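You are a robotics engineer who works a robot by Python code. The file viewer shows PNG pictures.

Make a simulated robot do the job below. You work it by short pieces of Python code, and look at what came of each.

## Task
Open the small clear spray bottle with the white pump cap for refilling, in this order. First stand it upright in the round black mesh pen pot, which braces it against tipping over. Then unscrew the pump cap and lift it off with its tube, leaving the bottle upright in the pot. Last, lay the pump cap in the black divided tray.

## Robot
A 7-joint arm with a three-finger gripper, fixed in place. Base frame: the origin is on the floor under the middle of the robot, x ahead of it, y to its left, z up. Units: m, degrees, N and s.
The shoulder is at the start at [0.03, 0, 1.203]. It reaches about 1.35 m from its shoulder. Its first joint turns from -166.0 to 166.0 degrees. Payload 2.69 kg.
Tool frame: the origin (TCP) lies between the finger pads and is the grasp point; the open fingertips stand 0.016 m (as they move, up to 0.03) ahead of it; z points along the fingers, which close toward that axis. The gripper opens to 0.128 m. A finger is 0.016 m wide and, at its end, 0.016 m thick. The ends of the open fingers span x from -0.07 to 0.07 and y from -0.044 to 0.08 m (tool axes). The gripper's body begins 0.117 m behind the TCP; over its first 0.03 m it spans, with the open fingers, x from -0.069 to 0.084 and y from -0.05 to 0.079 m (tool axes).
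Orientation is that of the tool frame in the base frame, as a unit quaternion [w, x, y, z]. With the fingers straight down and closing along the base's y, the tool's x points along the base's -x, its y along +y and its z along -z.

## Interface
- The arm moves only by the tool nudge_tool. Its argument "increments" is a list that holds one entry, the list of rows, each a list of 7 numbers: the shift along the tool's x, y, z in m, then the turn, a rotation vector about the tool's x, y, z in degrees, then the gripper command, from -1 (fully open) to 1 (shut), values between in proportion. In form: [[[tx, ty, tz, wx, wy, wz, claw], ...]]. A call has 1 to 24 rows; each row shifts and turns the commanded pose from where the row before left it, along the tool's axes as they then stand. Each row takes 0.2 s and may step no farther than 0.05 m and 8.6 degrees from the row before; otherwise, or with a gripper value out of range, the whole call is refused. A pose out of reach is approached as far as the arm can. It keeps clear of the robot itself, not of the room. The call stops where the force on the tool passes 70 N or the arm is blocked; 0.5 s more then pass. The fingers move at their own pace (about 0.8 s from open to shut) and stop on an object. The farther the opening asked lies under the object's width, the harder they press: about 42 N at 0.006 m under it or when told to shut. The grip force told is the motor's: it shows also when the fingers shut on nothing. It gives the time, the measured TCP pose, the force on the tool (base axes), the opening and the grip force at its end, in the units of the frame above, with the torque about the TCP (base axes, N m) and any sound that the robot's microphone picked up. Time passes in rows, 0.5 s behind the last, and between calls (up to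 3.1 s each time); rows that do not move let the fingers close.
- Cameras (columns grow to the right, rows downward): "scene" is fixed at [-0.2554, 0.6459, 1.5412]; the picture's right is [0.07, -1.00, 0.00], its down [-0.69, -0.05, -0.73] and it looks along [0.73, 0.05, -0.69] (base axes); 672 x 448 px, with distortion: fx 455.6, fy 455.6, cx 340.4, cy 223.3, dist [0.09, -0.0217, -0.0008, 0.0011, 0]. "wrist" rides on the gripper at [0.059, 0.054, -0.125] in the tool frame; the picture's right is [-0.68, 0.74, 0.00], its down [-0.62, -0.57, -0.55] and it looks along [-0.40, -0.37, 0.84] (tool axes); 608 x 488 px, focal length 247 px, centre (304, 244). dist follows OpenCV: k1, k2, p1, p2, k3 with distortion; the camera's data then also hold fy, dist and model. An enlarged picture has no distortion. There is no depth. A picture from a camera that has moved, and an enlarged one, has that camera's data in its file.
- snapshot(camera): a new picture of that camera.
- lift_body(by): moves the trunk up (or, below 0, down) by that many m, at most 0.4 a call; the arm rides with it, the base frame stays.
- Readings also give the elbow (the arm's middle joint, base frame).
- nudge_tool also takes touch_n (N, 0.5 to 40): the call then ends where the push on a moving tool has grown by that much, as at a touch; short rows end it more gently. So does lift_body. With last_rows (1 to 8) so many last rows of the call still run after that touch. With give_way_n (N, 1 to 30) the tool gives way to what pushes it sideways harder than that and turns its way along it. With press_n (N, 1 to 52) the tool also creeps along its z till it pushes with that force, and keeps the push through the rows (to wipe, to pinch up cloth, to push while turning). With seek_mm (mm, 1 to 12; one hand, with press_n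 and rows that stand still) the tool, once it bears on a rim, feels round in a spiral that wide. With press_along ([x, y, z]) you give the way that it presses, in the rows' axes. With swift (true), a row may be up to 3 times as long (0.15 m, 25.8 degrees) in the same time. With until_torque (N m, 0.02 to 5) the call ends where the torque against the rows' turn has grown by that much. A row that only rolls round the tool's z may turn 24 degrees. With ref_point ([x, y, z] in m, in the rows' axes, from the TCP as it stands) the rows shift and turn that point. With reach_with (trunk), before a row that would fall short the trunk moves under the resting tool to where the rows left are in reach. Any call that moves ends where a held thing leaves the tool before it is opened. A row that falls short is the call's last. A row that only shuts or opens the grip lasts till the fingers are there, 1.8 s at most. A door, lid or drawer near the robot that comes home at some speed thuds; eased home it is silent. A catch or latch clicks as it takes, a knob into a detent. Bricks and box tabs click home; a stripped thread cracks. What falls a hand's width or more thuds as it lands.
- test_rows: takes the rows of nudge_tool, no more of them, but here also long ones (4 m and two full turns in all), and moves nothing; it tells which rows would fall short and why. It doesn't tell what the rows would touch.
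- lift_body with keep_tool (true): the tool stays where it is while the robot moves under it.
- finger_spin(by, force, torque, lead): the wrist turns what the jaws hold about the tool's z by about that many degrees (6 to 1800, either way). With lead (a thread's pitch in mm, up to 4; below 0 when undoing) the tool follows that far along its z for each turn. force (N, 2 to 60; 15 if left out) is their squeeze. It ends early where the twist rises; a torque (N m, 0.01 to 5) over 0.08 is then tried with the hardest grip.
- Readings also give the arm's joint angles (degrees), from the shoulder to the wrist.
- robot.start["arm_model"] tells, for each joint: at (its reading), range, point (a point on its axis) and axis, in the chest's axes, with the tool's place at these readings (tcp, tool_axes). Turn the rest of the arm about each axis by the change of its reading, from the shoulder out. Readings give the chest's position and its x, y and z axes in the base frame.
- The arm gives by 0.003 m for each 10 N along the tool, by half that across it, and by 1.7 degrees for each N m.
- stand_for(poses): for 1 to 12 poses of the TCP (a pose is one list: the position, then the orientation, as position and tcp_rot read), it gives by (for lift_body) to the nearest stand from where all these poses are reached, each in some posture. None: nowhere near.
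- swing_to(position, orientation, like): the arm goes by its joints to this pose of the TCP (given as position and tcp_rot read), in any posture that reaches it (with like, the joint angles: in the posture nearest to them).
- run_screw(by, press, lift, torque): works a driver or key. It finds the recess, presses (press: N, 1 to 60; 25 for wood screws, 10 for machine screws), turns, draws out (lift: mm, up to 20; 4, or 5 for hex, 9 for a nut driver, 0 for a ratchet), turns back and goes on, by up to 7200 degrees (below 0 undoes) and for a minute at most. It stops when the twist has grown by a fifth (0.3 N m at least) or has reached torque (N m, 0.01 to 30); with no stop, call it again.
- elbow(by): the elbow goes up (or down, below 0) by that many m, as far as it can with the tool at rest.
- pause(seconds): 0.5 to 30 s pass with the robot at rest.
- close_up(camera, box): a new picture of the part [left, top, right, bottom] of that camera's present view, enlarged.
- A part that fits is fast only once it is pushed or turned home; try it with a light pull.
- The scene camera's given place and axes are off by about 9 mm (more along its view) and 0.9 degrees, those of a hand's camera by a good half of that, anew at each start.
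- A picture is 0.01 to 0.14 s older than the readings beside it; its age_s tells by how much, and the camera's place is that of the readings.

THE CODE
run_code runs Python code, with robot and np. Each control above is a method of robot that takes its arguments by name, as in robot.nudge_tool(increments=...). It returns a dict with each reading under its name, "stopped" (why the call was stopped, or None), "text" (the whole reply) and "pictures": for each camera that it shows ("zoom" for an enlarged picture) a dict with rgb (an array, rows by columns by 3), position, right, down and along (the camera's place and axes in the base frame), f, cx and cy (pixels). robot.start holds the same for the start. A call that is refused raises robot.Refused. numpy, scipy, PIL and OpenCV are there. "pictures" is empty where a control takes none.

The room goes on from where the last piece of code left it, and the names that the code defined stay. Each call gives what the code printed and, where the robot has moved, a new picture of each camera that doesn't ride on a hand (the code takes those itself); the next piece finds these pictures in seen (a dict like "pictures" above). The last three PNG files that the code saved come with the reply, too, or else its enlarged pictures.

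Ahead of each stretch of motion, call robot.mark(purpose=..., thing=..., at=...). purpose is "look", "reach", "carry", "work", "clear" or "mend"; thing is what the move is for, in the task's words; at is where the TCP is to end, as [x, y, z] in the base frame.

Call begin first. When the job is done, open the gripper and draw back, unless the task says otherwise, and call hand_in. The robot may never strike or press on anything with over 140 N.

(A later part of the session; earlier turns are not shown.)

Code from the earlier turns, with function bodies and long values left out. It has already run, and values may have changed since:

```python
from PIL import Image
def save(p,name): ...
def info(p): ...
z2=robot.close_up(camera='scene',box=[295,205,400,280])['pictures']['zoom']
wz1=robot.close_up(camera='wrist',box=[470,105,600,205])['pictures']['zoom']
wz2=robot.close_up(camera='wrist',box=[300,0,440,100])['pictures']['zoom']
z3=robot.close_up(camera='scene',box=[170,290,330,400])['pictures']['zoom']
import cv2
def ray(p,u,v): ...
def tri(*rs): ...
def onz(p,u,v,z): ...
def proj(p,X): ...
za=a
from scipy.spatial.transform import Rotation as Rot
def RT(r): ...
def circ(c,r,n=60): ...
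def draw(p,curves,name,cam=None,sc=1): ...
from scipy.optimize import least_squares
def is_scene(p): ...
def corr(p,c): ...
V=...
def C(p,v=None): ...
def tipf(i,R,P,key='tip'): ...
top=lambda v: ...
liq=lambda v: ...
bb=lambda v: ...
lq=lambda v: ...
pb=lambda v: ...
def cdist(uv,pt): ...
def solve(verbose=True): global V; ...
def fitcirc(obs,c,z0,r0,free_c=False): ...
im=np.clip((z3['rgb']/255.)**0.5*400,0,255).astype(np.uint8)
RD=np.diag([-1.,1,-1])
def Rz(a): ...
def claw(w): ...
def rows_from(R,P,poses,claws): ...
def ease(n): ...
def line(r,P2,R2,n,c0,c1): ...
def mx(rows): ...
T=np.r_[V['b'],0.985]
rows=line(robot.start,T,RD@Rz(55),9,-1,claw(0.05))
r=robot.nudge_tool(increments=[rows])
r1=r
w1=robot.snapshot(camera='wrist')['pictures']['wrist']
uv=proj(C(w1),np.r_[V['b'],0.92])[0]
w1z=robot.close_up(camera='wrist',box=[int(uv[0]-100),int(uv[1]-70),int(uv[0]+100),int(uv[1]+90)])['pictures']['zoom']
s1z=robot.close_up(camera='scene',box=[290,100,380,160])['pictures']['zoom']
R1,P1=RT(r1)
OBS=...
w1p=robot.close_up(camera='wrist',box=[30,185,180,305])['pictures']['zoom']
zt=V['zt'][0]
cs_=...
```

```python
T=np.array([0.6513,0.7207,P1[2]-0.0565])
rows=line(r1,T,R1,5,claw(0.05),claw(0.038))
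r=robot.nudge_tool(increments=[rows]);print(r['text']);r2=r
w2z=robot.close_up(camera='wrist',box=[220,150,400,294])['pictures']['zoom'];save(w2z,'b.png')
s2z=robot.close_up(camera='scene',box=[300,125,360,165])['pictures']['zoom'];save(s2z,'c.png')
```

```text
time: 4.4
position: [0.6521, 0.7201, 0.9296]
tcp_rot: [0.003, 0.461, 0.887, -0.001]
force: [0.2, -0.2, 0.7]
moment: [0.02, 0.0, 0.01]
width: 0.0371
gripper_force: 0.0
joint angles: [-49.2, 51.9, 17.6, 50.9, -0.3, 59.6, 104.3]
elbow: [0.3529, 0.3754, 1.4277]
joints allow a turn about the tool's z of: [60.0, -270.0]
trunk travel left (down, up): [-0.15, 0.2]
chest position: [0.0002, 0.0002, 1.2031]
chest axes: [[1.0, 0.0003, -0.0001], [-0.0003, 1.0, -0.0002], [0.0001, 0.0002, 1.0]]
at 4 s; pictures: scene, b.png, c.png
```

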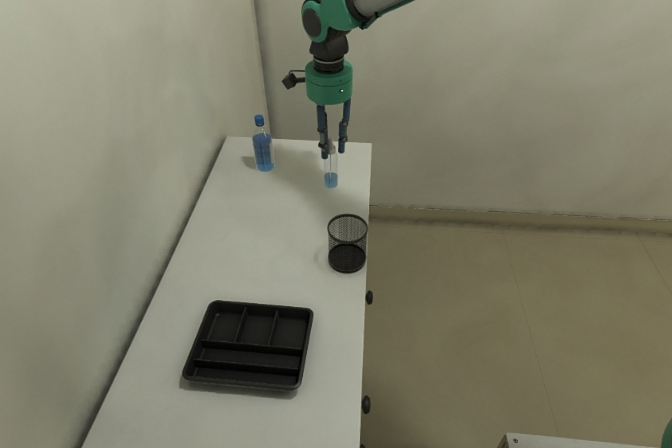

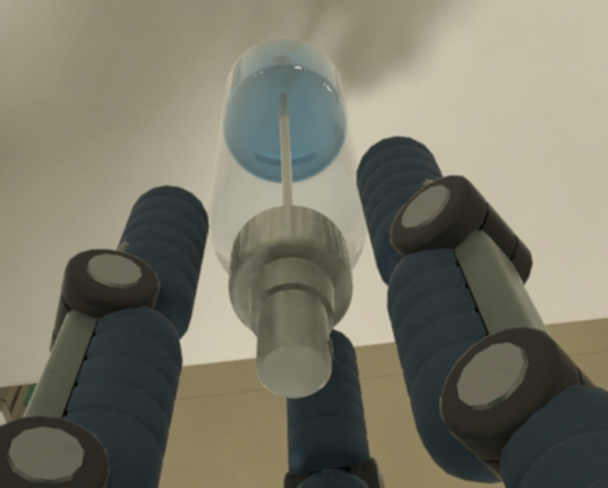

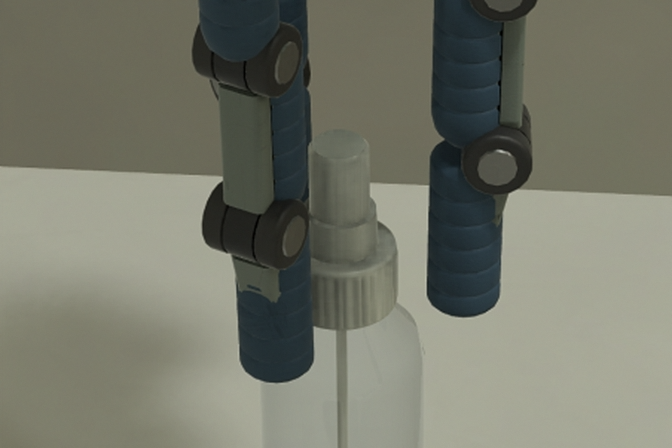

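```python
R2,P2=RT(r2)
print('collar bottom',fitcirc([(s2z,342,330),(s2z,397,300),(za,327,393),(za,247,345),(za,406,345),(wz1,311,285),(w2z,288,205)],V['b'],0.899,0.012))
print('collar top',fitcirc([(za,326,319),(za,245,272),(za,407,272),(wz1,356,305),(wz1,473,250)],V['b'],0.91,0.012))
t1=tri(ray(C(s2z),276,363),ray(C(w2z),168,226));t2=tri(ray(C(s2z),463,298),ray(C(w2z),323,358));print(t1,t2)
t0=onz(C(w2z),398,178,t1[0][2]);print(t0,(t0+t1[0]+t2[0])/3, tri(ray(C(s2z),341,145),ray(C(w2z),294,370)))
```

```text
collar bottom (array([0.8983, 0.0119]), array([ 0.3,  0.5,  0.4,  1.6, -1.2,  0.3, -1.8]))
collar top (array([0.9116, 0.012 ]), array([ 0.2,  1.6, -0.8, -0.8, -0.5]))
(array([0.6277, 0.7317, 0.898 ]), [np.float64(0.0010759415432686566), np.float64(0.0010759415432687893)]) (array([0.6556, 0.6939, 0.8977]), [np.float64(0.001046991762278435), np.float64(0.0010469917622785254)])
[0.6752 0.735  0.898 ] [0.6528 0.7202 0.8979] (array([0.6519, 0.7205, 0.937 ]), [np.float64(0.000202844990782294), np.float64(0.00020284499078216547)])
at 4 s; pictures: none, as the robot has not moved
```

```python
RG=RD@Rz(55)
rows=rows_from(R2,P2,[(RG,P2+[-0.0004,0.0002,0.001])],[1])+[[0,0,0,0,0,0,1]]
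r=robot.nudge_tool(increments=[rows]);print(r['text']);r3=r
w3z=robot.close_up(camera='wrist',box=[220,150,400,294])['pictures']['zoom'];save(w3z,'b.png')
s3z=robot.close_up(camera='scene',box=[285,130,375,190])['pictures']['zoom'];save(s3z,'c.png')
```

```text
time: 5.2
position: [0.6528, 0.7212, 0.9292]
tcp_rot: [-0.003, 0.461, 0.887, 0.001]
force: [-0.6, -0.2, 0.4]
moment: [-0.01, -0.02, 0.03]
width: 0.0232
gripper_force: 41.6
joint angles: [-49.0, 51.9, 17.5, 50.8, 0.5, 59.8, 103.7]
elbow: [0.3552, 0.371, 1.4289]
joints allow a turn about the tool's z of: [60.0, -270.0]
trunk travel left (down, up): [-0.15, 0.2]
chest position: [0.0002, 0.0002, 1.2031]
chest axes: [[1.0, 0.0003, -0.0001], [-0.0003, 1.0, -0.0001], [0.0001, 0.0001, 1.0]]
at 5 s; pictures: scene, b.png, c.png
```

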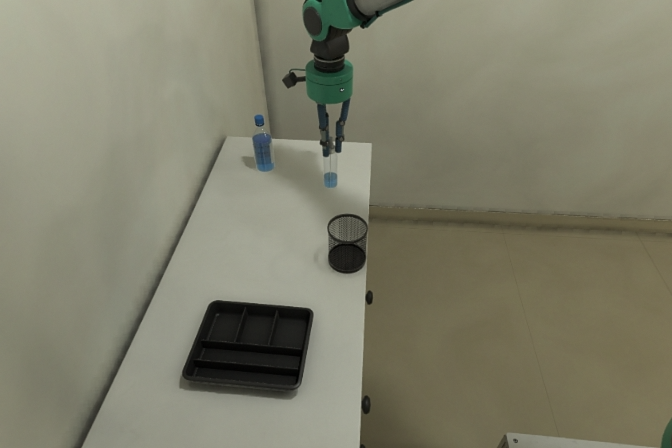

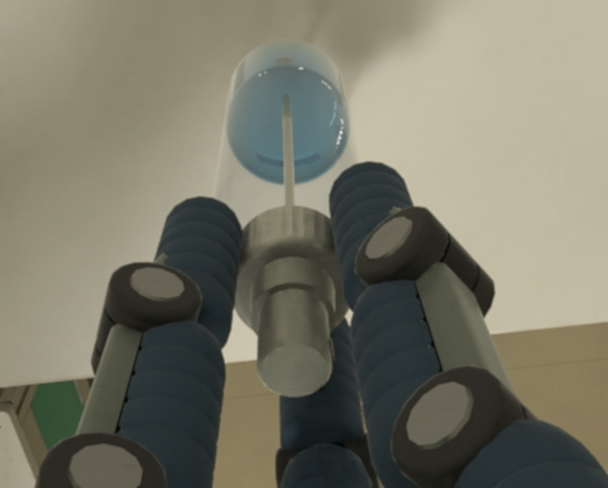

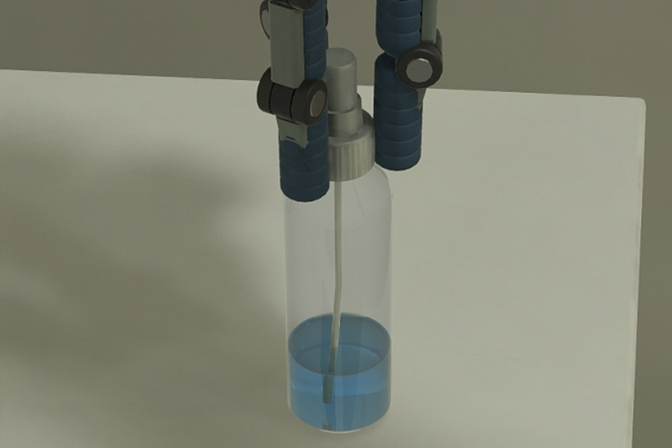

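```python
def bez(pts,n=400):
    from scipy.interpolate import BSpline
    pts=np.array(pts,float);k=min(3,len(pts)-1);m=len(pts)
    t=np.r_[[0]*k,np.linspace(0,1,m-k+1),[1]*k];c=BSpline(t,pts,k)(np.linspace(0,1,n))
    s=np.r_[0,np.cumsum(np.linalg.norm(np.diff(c,axis=0),axis=1))];L=s[-1];s/=L
    return (lambda u:np.stack([np.interp(u,s,c[:,i]) for i in range(3)],-1)),L
R3,P3=RT(r3);pot=np.array([0.3975,0.6622])
f,L=bez([P3,P3+[0,0,0.06],[0.58,0.705,1.06],[0.45,0.674,1.075],[*pot,1.08],[*pot,1.04],[*pot,0.99],[*pot,0.946]])
s=ease(20);pp=f(s);print(L);print(np.c_[pp,np.linalg.norm(pp[:,:2]-pot,axis=1),pp[:,2]-0.133])
poses=[(RD@Rz(55+45*min(1,k/0.8)),p) for k,p in zip(s,pp)]
rows=rows_from(R3,P3,poses,[1]*20);print(mx(rows))
t=robot.test_rows(increments=[rows])['text'];print(t)
if t.startswith('every row'):
    robot.mark(purpose='carry',thing='spray bottle',at=[*map(float,pot),0.932])
    r=robot.nudge_tool(increments=[rows]);print(r['text']);r4=r
    w4z=robot.close_up(camera='wrist',box=[210,130,410,290])['pictures']['zoom'];save(w4z,'b.png')
    s4z=robot.close_up(camera='scene',box=[285,190,410,275])['pictures']['zoom'];save(s4z,'c.png')
```

```text
0.45666352598242516
[[0.6522 0.7211 0.9423 0.2614 0.8093]
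 [0.6497 0.7205 0.9582 0.2588 0.8252]
 [0.6441 0.7193 0.9762 0.2531 0.8432]
 [0.6344 0.7171 0.995  0.2432 0.862 ]
 [0.6202 0.7139 1.0131 0.2286 0.8801]
 [0.6016 0.7096 1.0294 0.2096 0.8964]
 [0.5797 0.7046 1.0432 0.187  0.9102]
 [0.5552 0.6989 1.0542 0.1619 0.9212]
 [0.529  0.6928 1.0624 0.135  0.9294]
 [0.5018 0.6864 1.0681 0.1071 0.9351]
 [0.4744 0.6799 1.072  0.0789 0.939 ]
 [0.4471 0.6735 1.075  0.0509 0.942 ]
 [0.4204 0.6674 1.0762 0.0235 0.9432]
 [0.3999 0.6627 1.0636 0.0024 0.9306]
 [0.3975 0.6622 1.0388 0.     0.9058]
 [0.3975 0.6622 1.0154 0.     0.8824]
 [0.3975 0.6622 0.9941 0.     0.8611]
 [0.3975 0.6622 0.9752 0.     0.8422]
 [0.3975 0.6622 0.9591 0.     0.8261]
 [0.3975 0.6622 0.946  0.     0.813 ]]
(np.float64(0.02848117377570244), np.float64(3.5085937500000064))
every row is in reach
time: 11.9
position: [0.3972, 0.664, 0.9477]
tcp_rot: [0.001, 0.765, 0.644, 0.001]
force: [0.1, 0.4, -1.1]
moment: [-0.05, -0.01, -0.01]
width: 0.0227
gripper_force: 41.6
joint angles: [-61.1, 26.1, 30.3, 80.1, -0.3, 43.5, 161.3]
elbow: [0.211, 0.3272, 1.5653]
joints allow a turn about the tool's z of: [10.0, -330.0]
trunk travel left (down, up): [-0.15, 0.2]
chest position: [0.0001, 0.0002, 1.2031]
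chest axes: [[1.0, 0.0003, 0.0], [-0.0003, 1.0, -0.0002], [0.0, 0.0002, 1.0]]
at 12 s; pictures: scene, b.png, c.png
```

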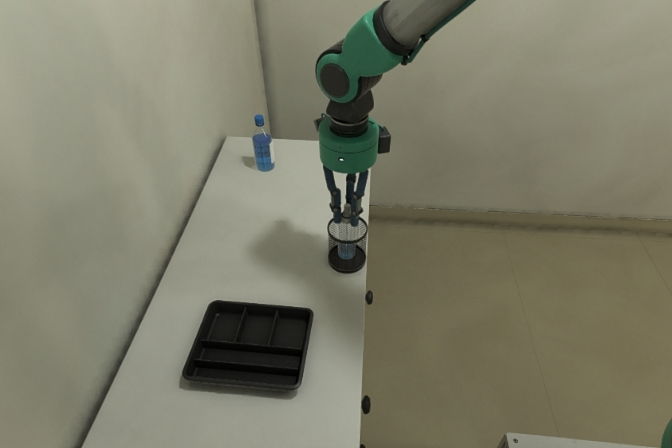

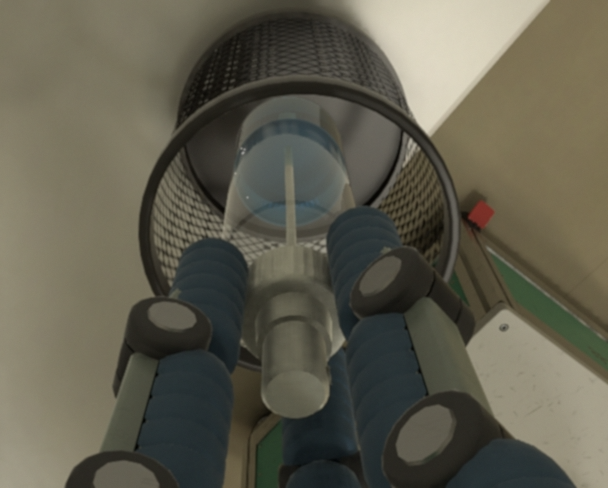

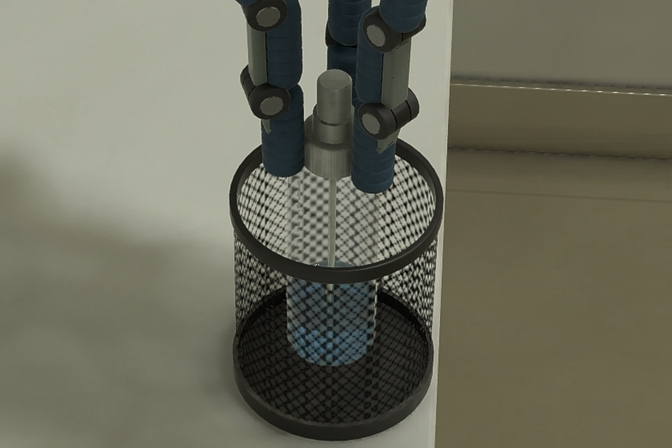

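```python
rows=[[0,0,0.004,0,0,0,1]]*2+[[0,0,0.002,0,0,0,1]]*8
r=robot.nudge_tool(increments=[rows],touch_n=3);print(r['text']);r5=r
w5z=robot.close_up(camera='wrist',box=[210,130,410,290])['pictures']['zoom'];save(w5z,'b.png')
s5z=robot.close_up(camera='scene',box=[285,190,410,275])['pictures']['zoom'];save(s5z,'c.png')
s5y=robot.close_up(camera='scene',box=[317,200,377,240])['pictures']['zoom'];save(s5y,'a.png')
```

```text
time: 16.2
position: [0.3978, 0.664, 0.9325]
tcp_rot: [0.001, 0.769, 0.639, 0.001]
force: [-0.3, -0.3, 0.3]
moment: [0.03, 0.01, 0.01]
width: 0.0227
gripper_force: 41.5
joint angles: [-61.1, 26.8, 30.8, 80.0, -0.3, 42.4, 161.8]
elbow: [0.2141, 0.3353, 1.5579]
joints allow a turn about the tool's z of: [10.0, -330.0]
trunk travel left (down, up): [-0.15, 0.2]
chest position: [0.0002, 0.0002, 1.2031]
chest axes: [[1.0, 0.0003, 0.0], [-0.0003, 1.0, -0.0001], [0.0, 0.0001, 1.0]]
stopped in row 8: the force on the tool changed by as much as was asked; the commanded pose now lies on the row's line, as far along as the tool got
at 17 s; pictures: scene, b.png, c.png, a.png
```

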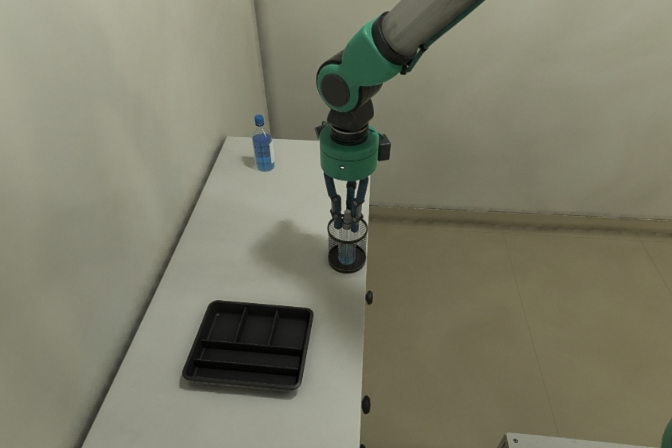

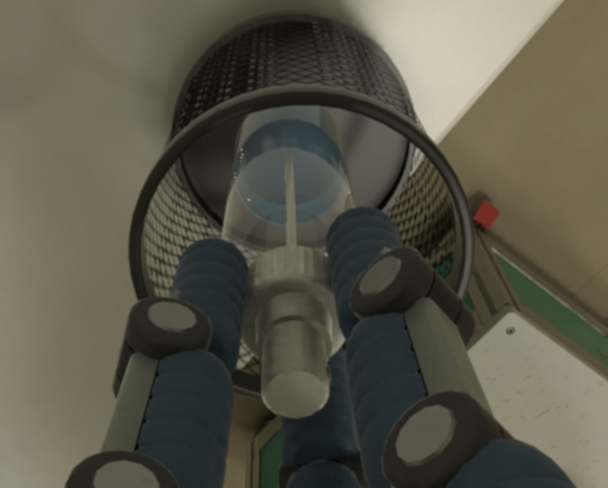

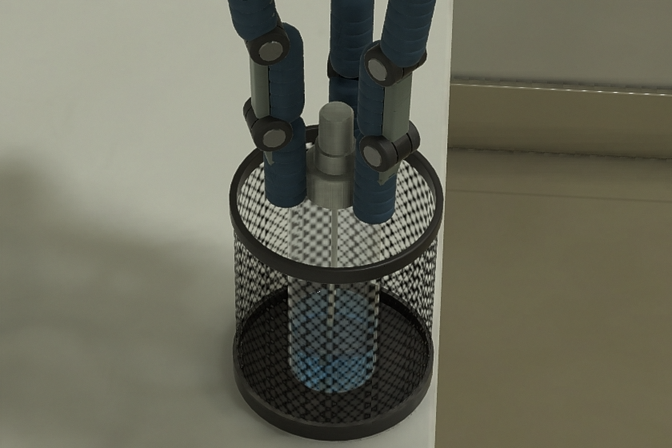

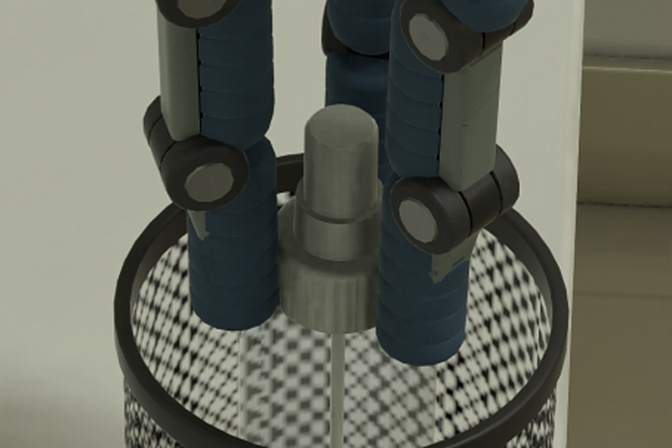

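```python
robot.mark(purpose='work',thing='pump cap',at=[0.3978,0.664,0.9325])
rows=[[0,0,0,0,0,0,1]]*5+[[0,0,0,0,0,-3,1]]*2+[[0,0,0,0,0,-6,1]]*4
r=robot.nudge_tool(increments=[rows],press_n=28);print(r['text']);r6=r
def look():
    a=robot.close_up(camera='scene',box=[317,200,377,240])['pictures']['zoom'];save(a,'a.png')
    b=robot.close_up(camera='wrist',box=[245,150,365,246])['pictures']['zoom'];save(b,'b.png')
    c=robot.close_up(camera='scene',box=[285,190,410,275])['pictures']['zoom'];save(c,'c.png')
    return a,b,c
k6=look()
```

```text
time: 19.2
position: [0.3979, 0.6658, 0.9336]
tcp_rot: [-0.002, 0.579, 0.815, 0.002]
force: [-2.1, 0.5, 28.7]
moment: [-0.04, 0.22, -0.15]
width: 0.0227
gripper_force: 41.4
joint angles: [-61.0, 27.2, 30.7, 79.6, 0.3, 42.3, 131.5]
elbow: [0.218, 0.3333, 1.5586]
joints allow a turn about the tool's z of: [40.0, -300.0]
trunk travel left (down, up): [-0.15, 0.2]
chest position: [-0.0001, -0.001, 1.2032]
chest axes: [[1.0, 0.0003, 0.0006], [-0.0003, 1.0, 0.0009], [-0.0006, -0.0009, 1.0]]
at 20 s; pictures: scene, a.png, b.png, c.png
```

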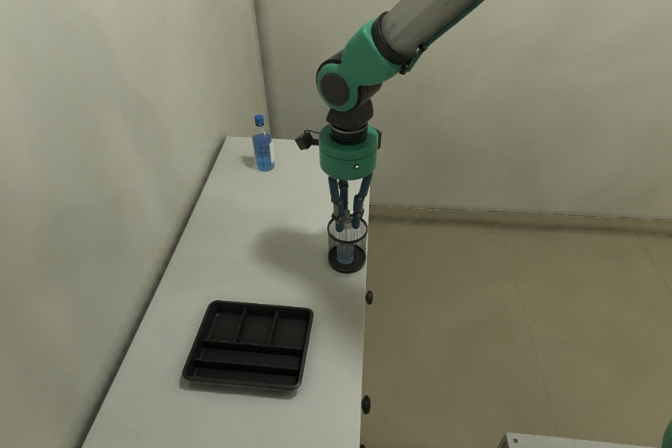

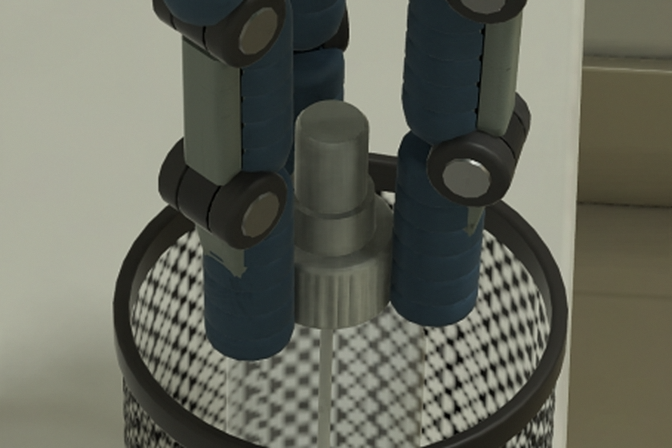

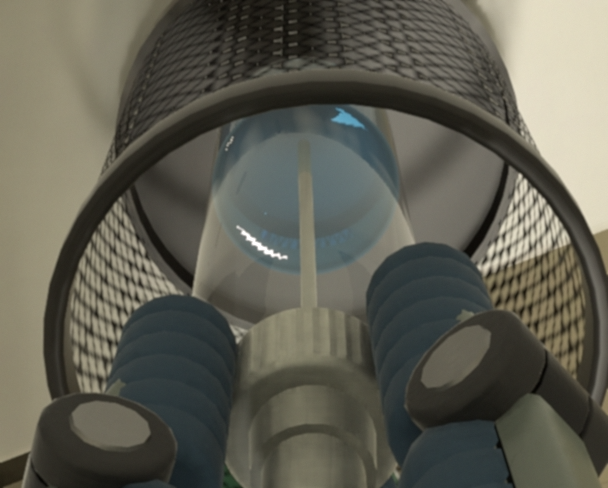

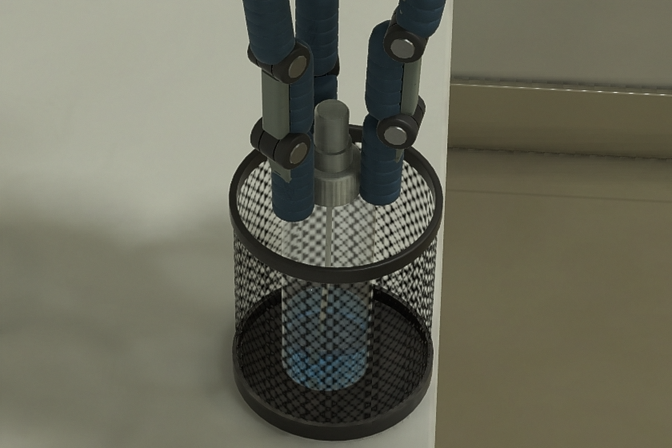

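```python
rows=[[0,0,0,0,0,0,1]]*4+[[0,0,0,0,0,-3,1]]*2+[[0,0,0,0,0,-6,1]]*4
r=robot.nudge_tool(increments=[rows],press_n=46);print(r['text']);r7=r
k7=look()
```

```text
time: 24.1
position: [0.3977, 0.6664, 0.9327]
tcp_rot: [-0.001, 0.347, 0.938, 0.002]
force: [-1.3, -1.6, 46.6]
moment: [-0.4, 0.15, -0.2]
width: 0.0227
gripper_force: 42.0
joint angles: [-61.0, 27.5, 30.7, 79.2, 0.2, 42.6, 101.4]
elbow: [0.2154, 0.3375, 1.5562]
joints allow a turn about the tool's z of: [70.0, -270.0]
trunk travel left (down, up): [-0.15, 0.2]
chest position: [-0.0014, -0.0016, 1.2024]
chest axes: [[1.0, 0.0003, 0.001], [-0.0003, 1.0, 0.0015], [-0.0009, -0.0015, 1.0]]
at 24 s; pictures: scene, a.png, b.png, c.png
```

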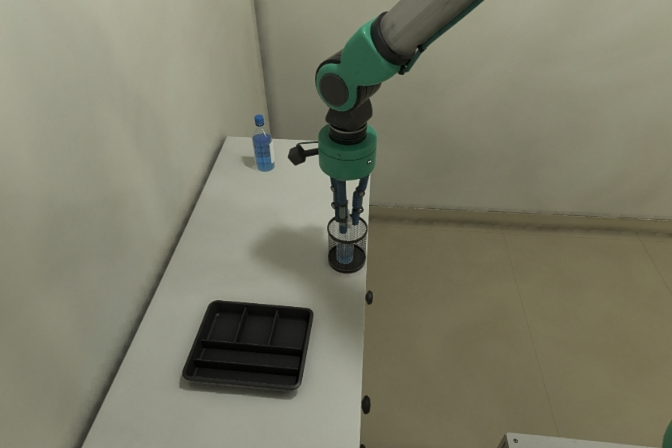

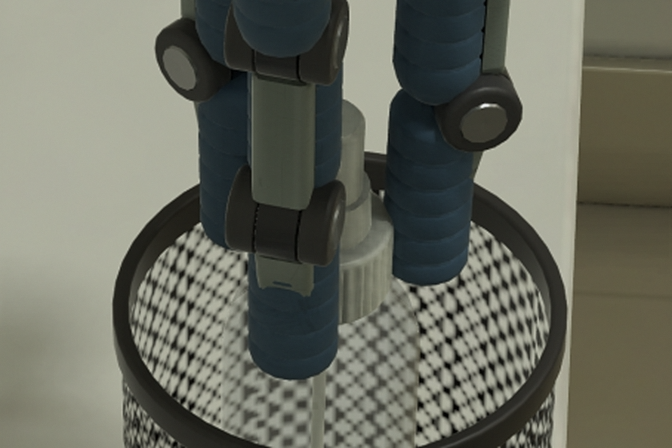

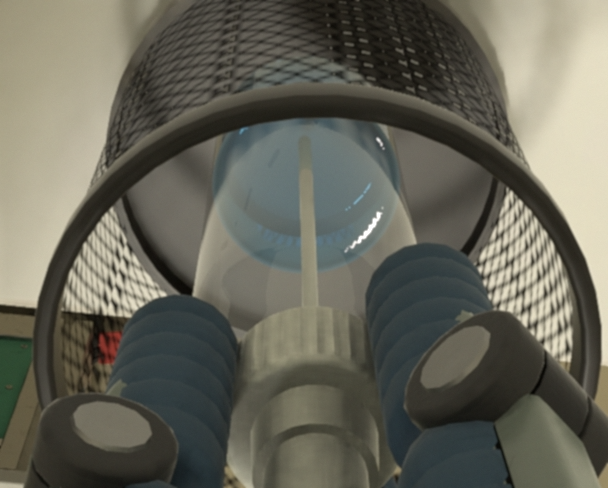

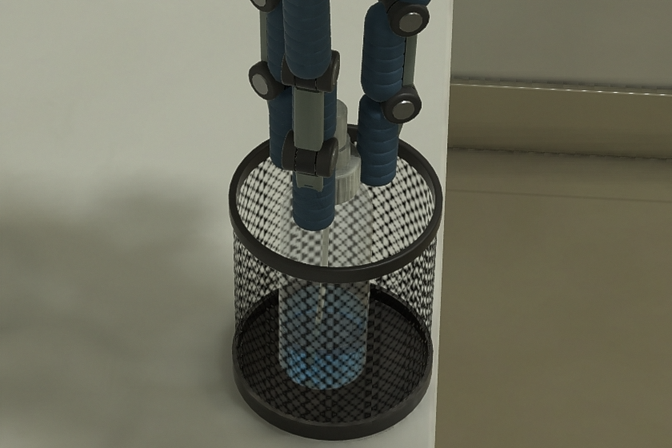

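```python
def enh(p,box,sc=5):
    a=p['rgb'][box[1]:box[3],box[0]:box[2]].astype(np.float32)
    a=cv2.GaussianBlur(a,(0,0),0.8);a=128+(a-cv2.GaussianBlur(a,(0,0),8))*9
    return cv2.resize(np.clip(a,0,255).astype(np.uint8),None,fx=sc,fy=sc,interpolation=cv2.INTER_CUBIC)
Image.fromarray(np.hstack([enh(k6[1],[190,100,420,340],3),enh(k7[1],[190,100,420,340],3)])).save('a.png')
Image.fromarray(enh(wz1,[30,100,430,340],3)).save('b.png')
Image.fromarray(enh(wz2,[100,0,540,220],3)).save('c.png')
r=robot.pause(seconds=0.5);print(r['text'])
```

```text
time: 24.6
position: [0.3977, 0.6664, 0.9327]
tcp_rot: [-0.001, 0.344, 0.939, 0.001]
force: [-1.7, -2.3, 46.1]
mean force: [-1.07, -1.16, 47.27]
moment: [-0.43, 0.11, -0.03]
width: 0.0227
gripper_force: 41.4
joint angles: [-61.0, 27.4, 30.7, 79.2, 0.2, 42.5, 101.1]
elbow: [0.2154, 0.3375, 1.5562]
trunk travel left (down, up): [-0.15, 0.2]
chest position: [-0.0014, -0.0015, 1.2024]
chest axes: [[1.0, 0.0003, 0.0009], [-0.0003, 1.0, 0.0014], [-0.0009, -0.0014, 1.0]]
at 25 s; pictures: scene, a.png, b.png, c.png
```

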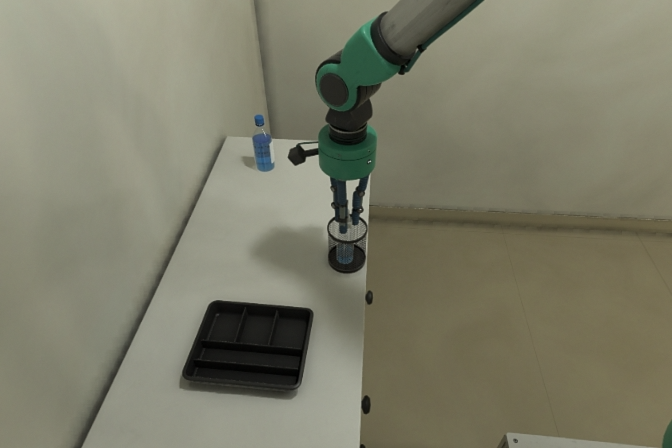

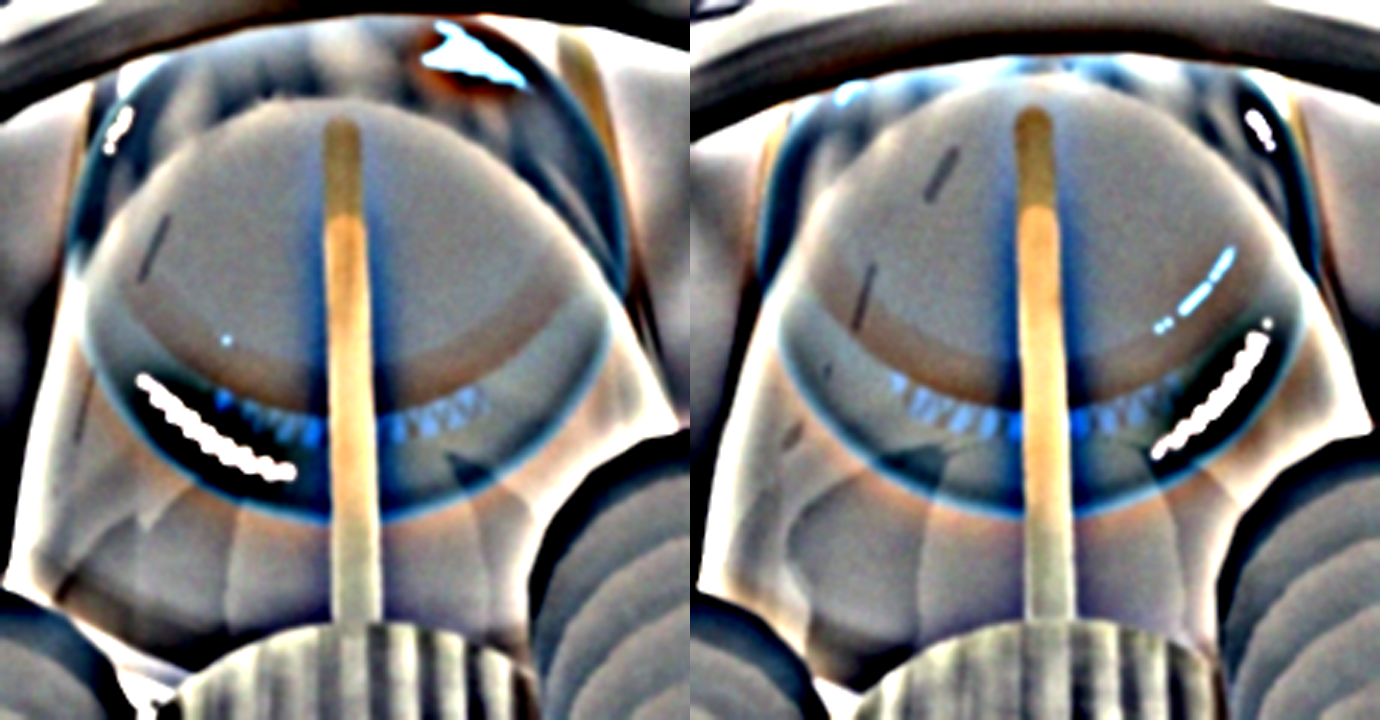

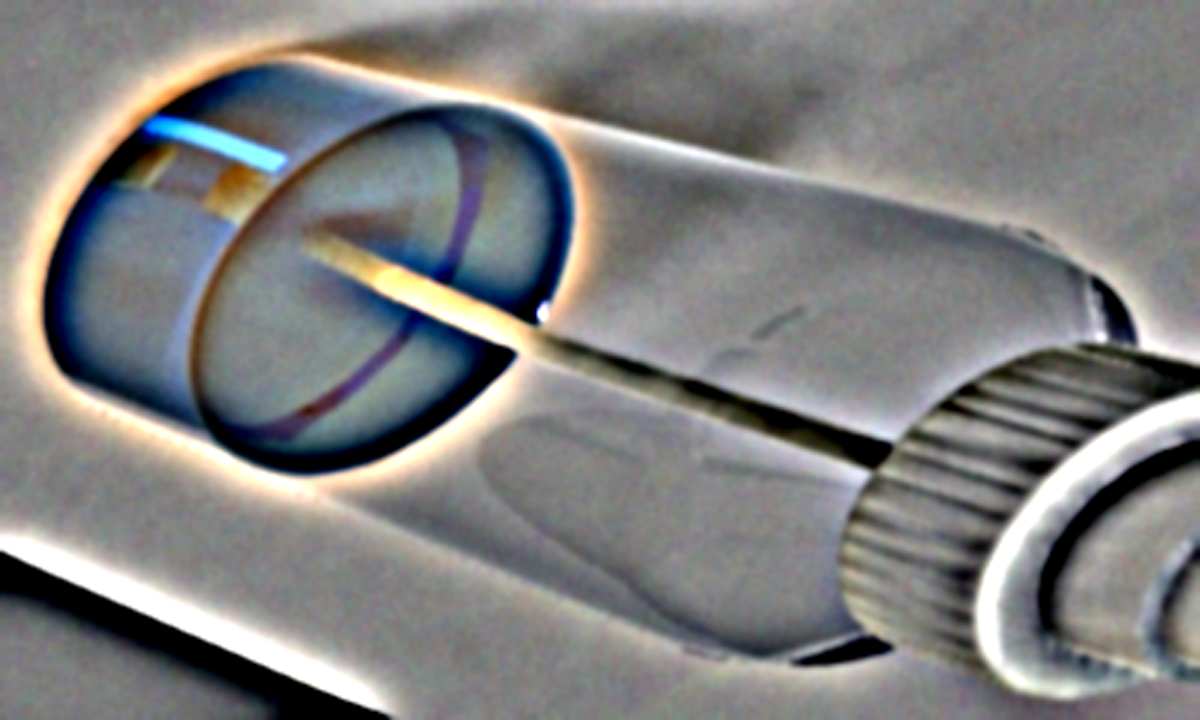

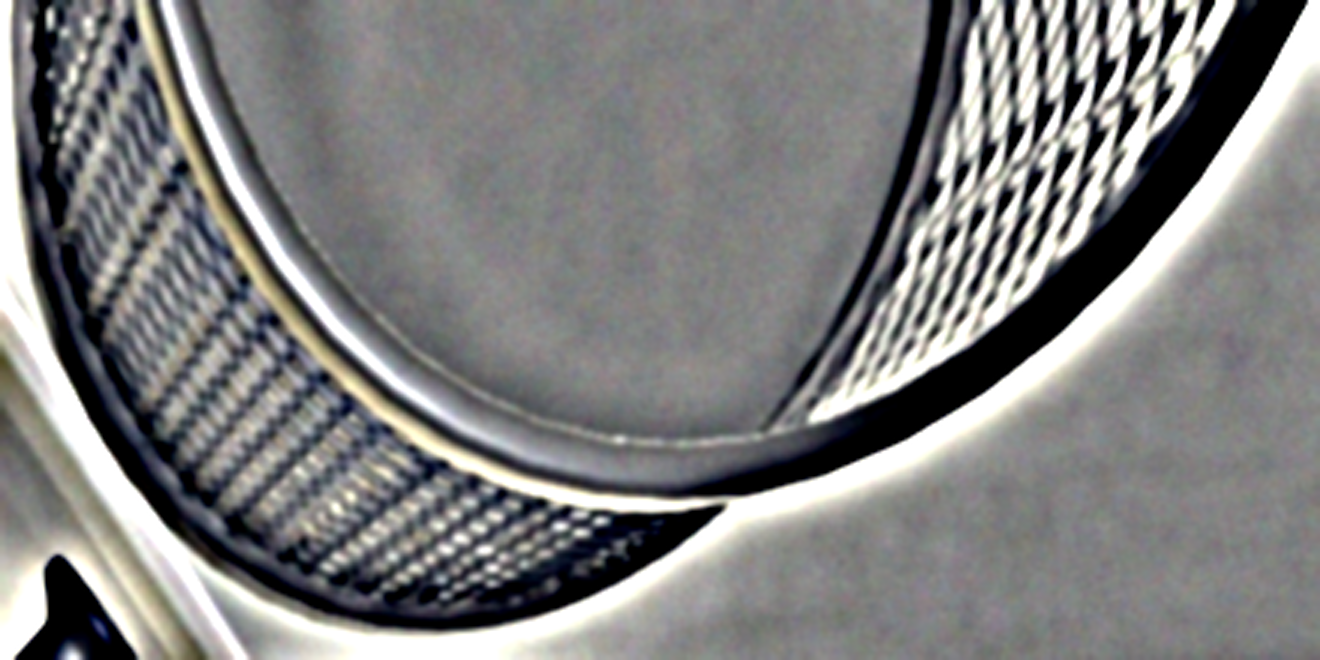

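```python
rows=[[0,0,0,0,0,-5,1]]*2+[[0,0,0,0,0,-10,1]]*20
r=robot.nudge_tool(increments=[rows],press_n=48);print(r['text']);r8=r
k8=look()
```

```text
time: 29.4
position: [0.3985, 0.6678, 0.9332]
tcp_rot: [-0.01, 0.995, -0.095, -0.002]
force: [-0.9, 1.4, 48.2]
moment: [0.11, 0.31, -0.25]
width: 0.0232
gripper_force: 41.5
joint angles: [-60.8, 27.1, 31.0, 79.3, 1.0, 41.6, -109.0]
elbow: [0.2202, 0.3374, 1.5551]
joints allow a turn about the tool's z of: [280.0, -60.0]
trunk travel left (down, up): [-0.15, 0.2]
chest position: [-0.0011, -0.0016, 1.2024]
chest axes: [[1.0, 0.0003, 0.0007], [-0.0003, 1.0, 0.0015], [-0.0007, -0.0015, 1.0]]
at 29 s; pictures: scene, a.png, b.png, c.png
```

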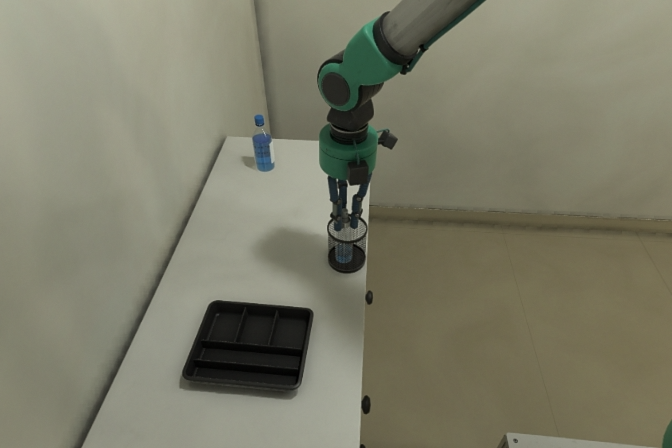

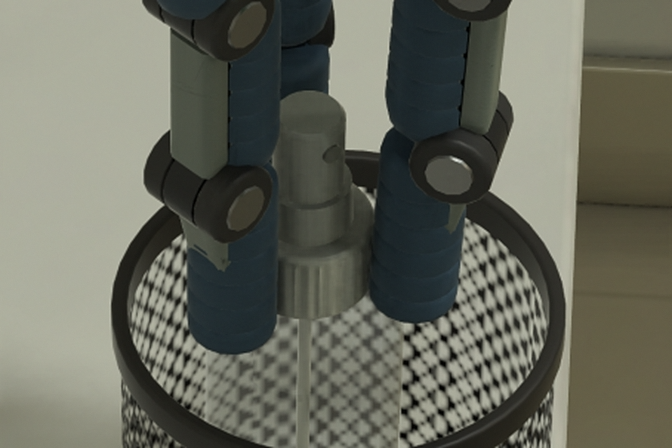

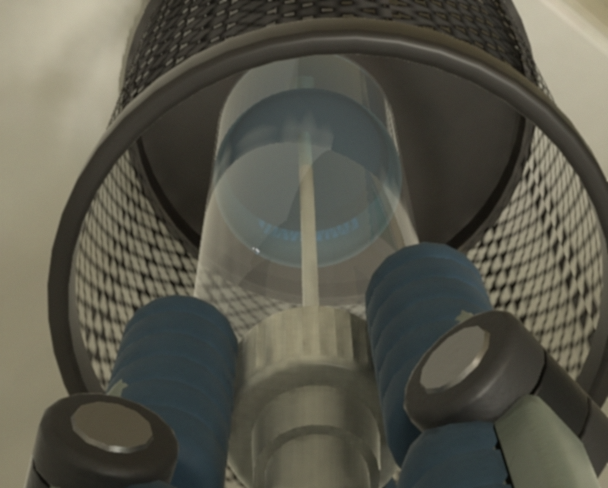

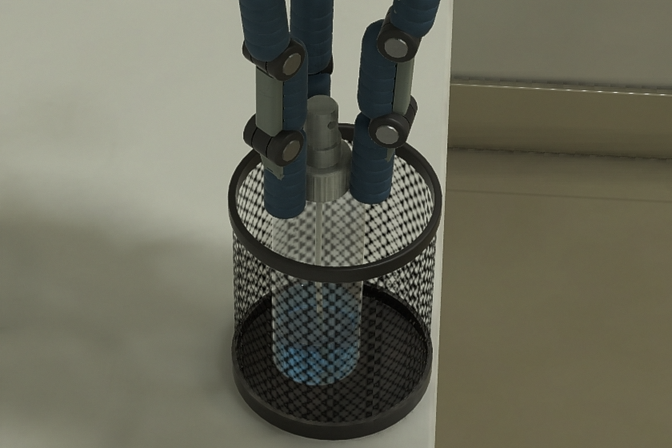

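```python
def crop(p,box,sc=3,g=1.0):
    a=p['rgb'][box[1]:box[3],box[0]:box[2]];a=np.clip(255*(a/255.)**g*1.2,0,255).astype(np.uint8)
    return cv2.resize(a,None,fx=sc,fy=sc,interpolation=cv2.INTER_CUBIC)
Image.fromarray(np.hstack([enh(k7[1],[190,40,420,340],3),enh(k8[1],[190,40,420,340],3)])).save('a.png')
Image.fromarray(np.hstack([crop(p,[220,85,450,445],2,0.7) for p in (s5z,k6[2],k7[2],k8[2])])).save('b.png')
s8b=robot.close_up(camera='scene',box=[317,235,377,275])['pictures']['zoom'];Image.fromarray(crop(s8b,[0,0,672,448],2,0.7)).save('c.png')
for q in (r5,r6,r7,r8):print(RT(q)[0][:,2])
```

```text
[ 0.0028 -0.0003 -1.    ]
[-0.0009  0.0056 -1.    ]
[-0.0005  0.0044 -1.    ]
[-0.0021  0.0203 -0.9998]
at 29 s; pictures: a.png, b.png, c.png
```

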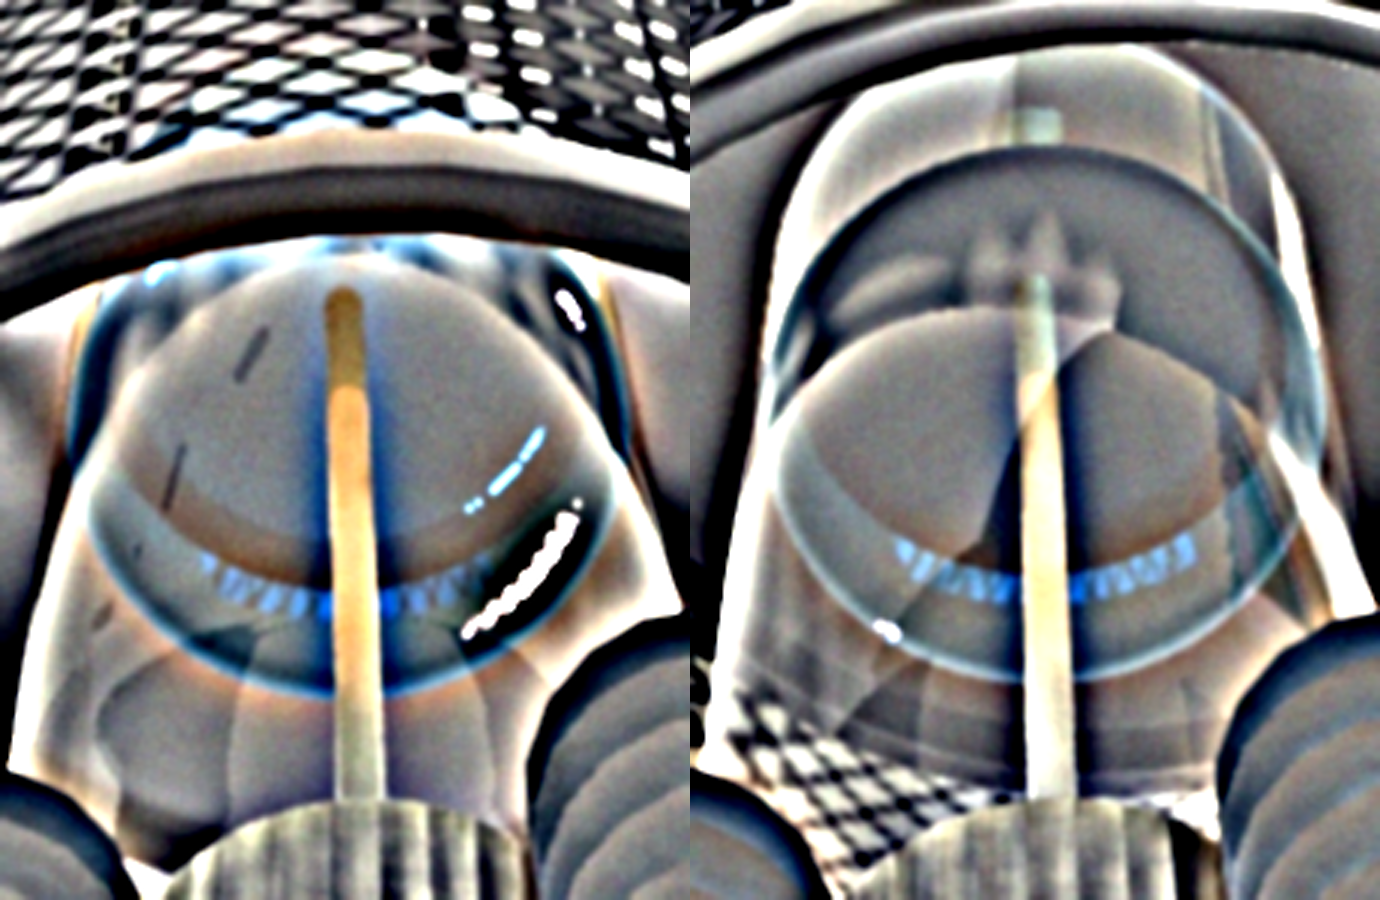

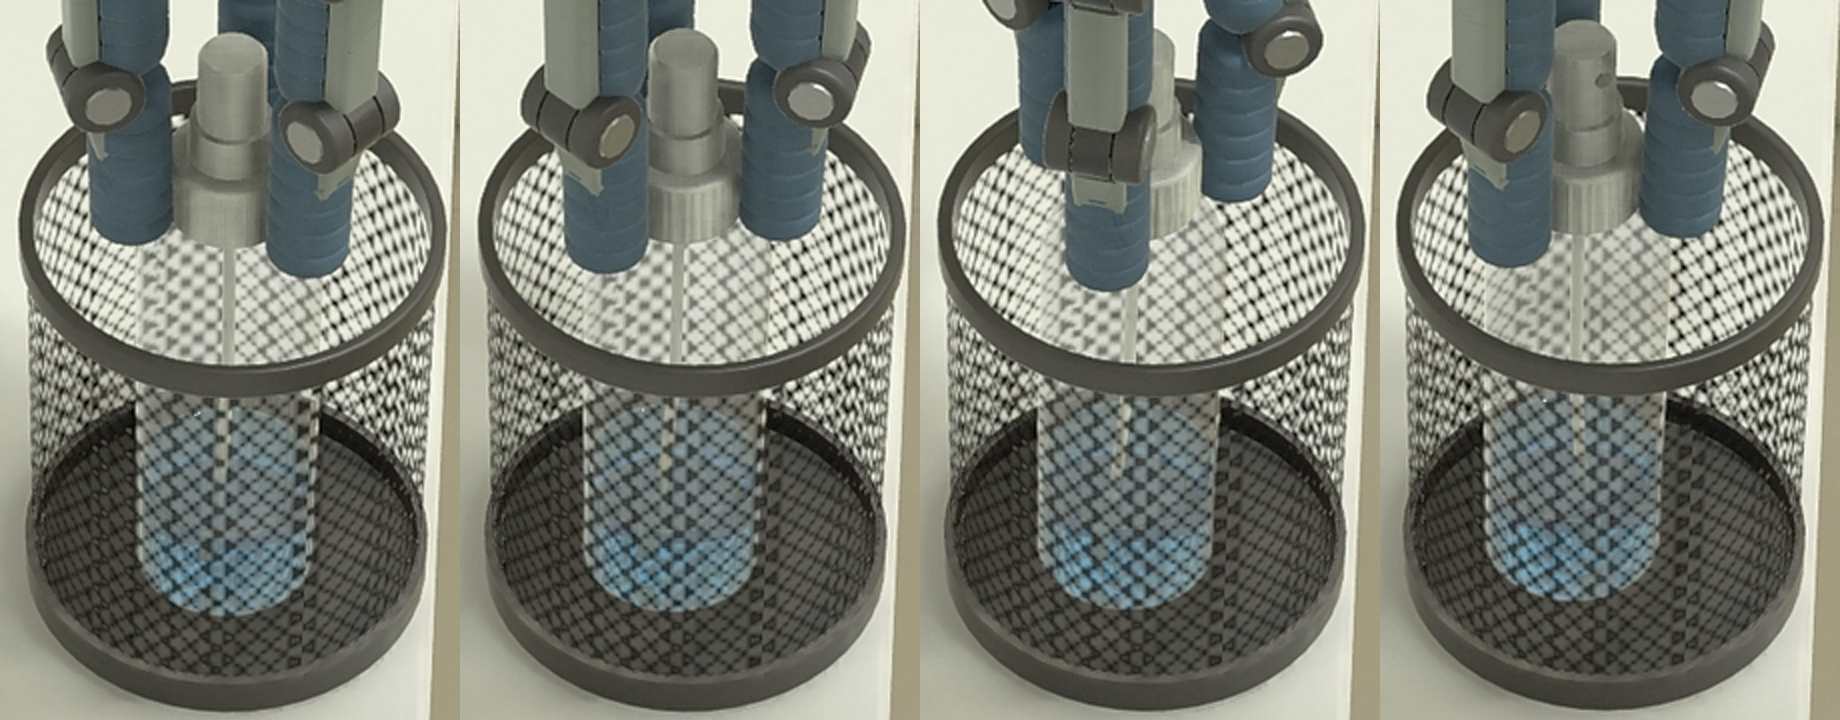

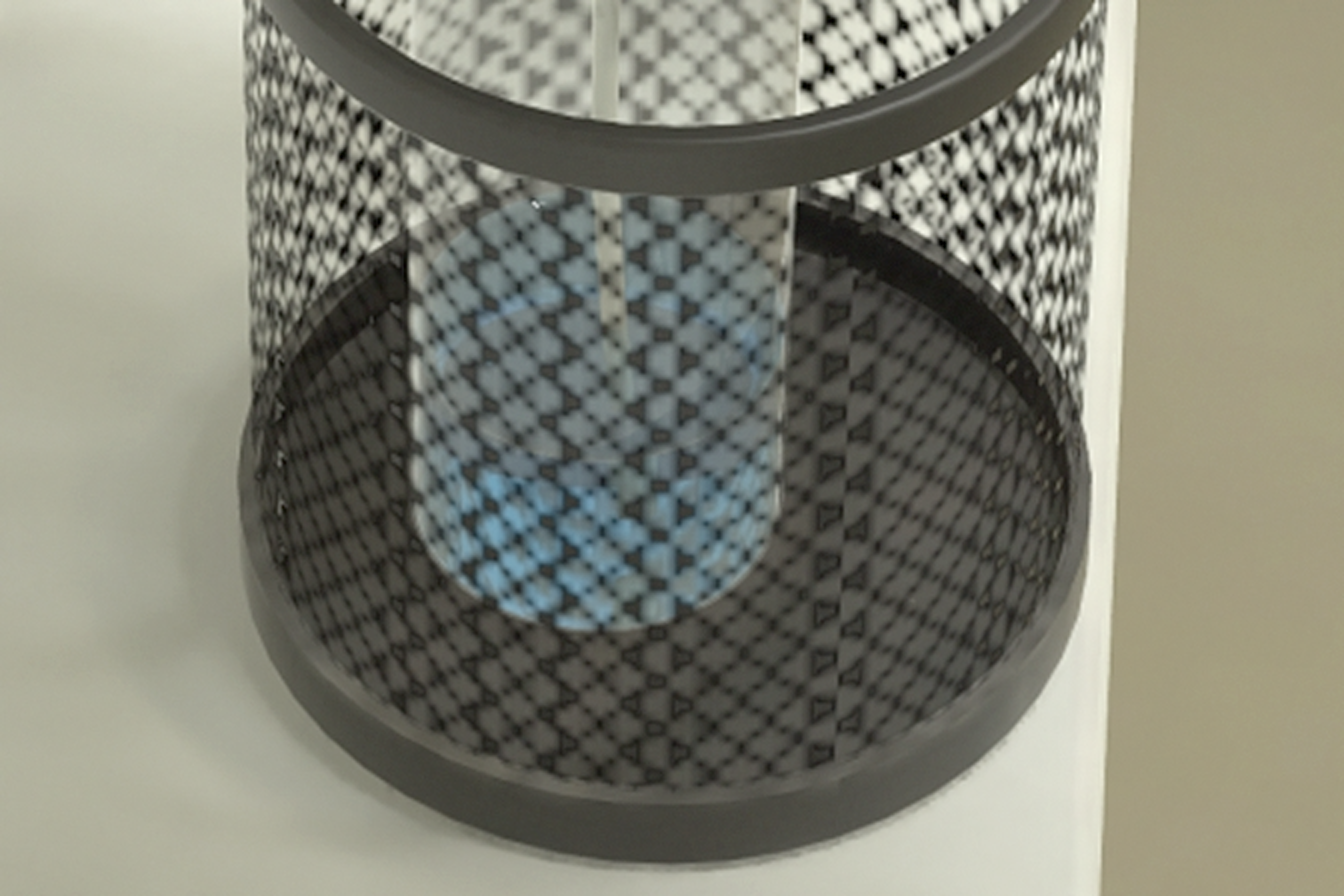

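```python
rows=[[0,0,0.0016,0,0,0,1]]*3+[[0,0,0,0,0,-5,1]]*2+[[0,0,0,0,0,-10,1]]*4
r=robot.nudge_tool(increments=[rows]);print(r['text']);r9=r
k9=look()
```

```text
time: 31.6
position: [0.4002, 0.6685, 0.9335]
tcp_rot: [-0.01, 0.941, 0.338, 0.0]
force: [-1.1, 0.7, 58.2]
moment: [-0.03, 0.4, -0.08]
width: 0.0232
gripper_force: 41.6
joint angles: [-60.7, 27.4, 30.9, 79.0, 1.3, 42.0, -159.6]
elbow: [0.2185, 0.3364, 1.5562]
joints allow a turn about the tool's z of: [330.0, -10.0]
trunk travel left (down, up): [-0.15, 0.2]
chest position: [-0.0015, -0.0021, 1.2024]
chest axes: [[1.0, 0.0003, 0.001], [-0.0003, 1.0, 0.0019], [-0.001, -0.0019, 1.0]]
at 32 s; pictures: scene, a.png, b.png, c.png
```

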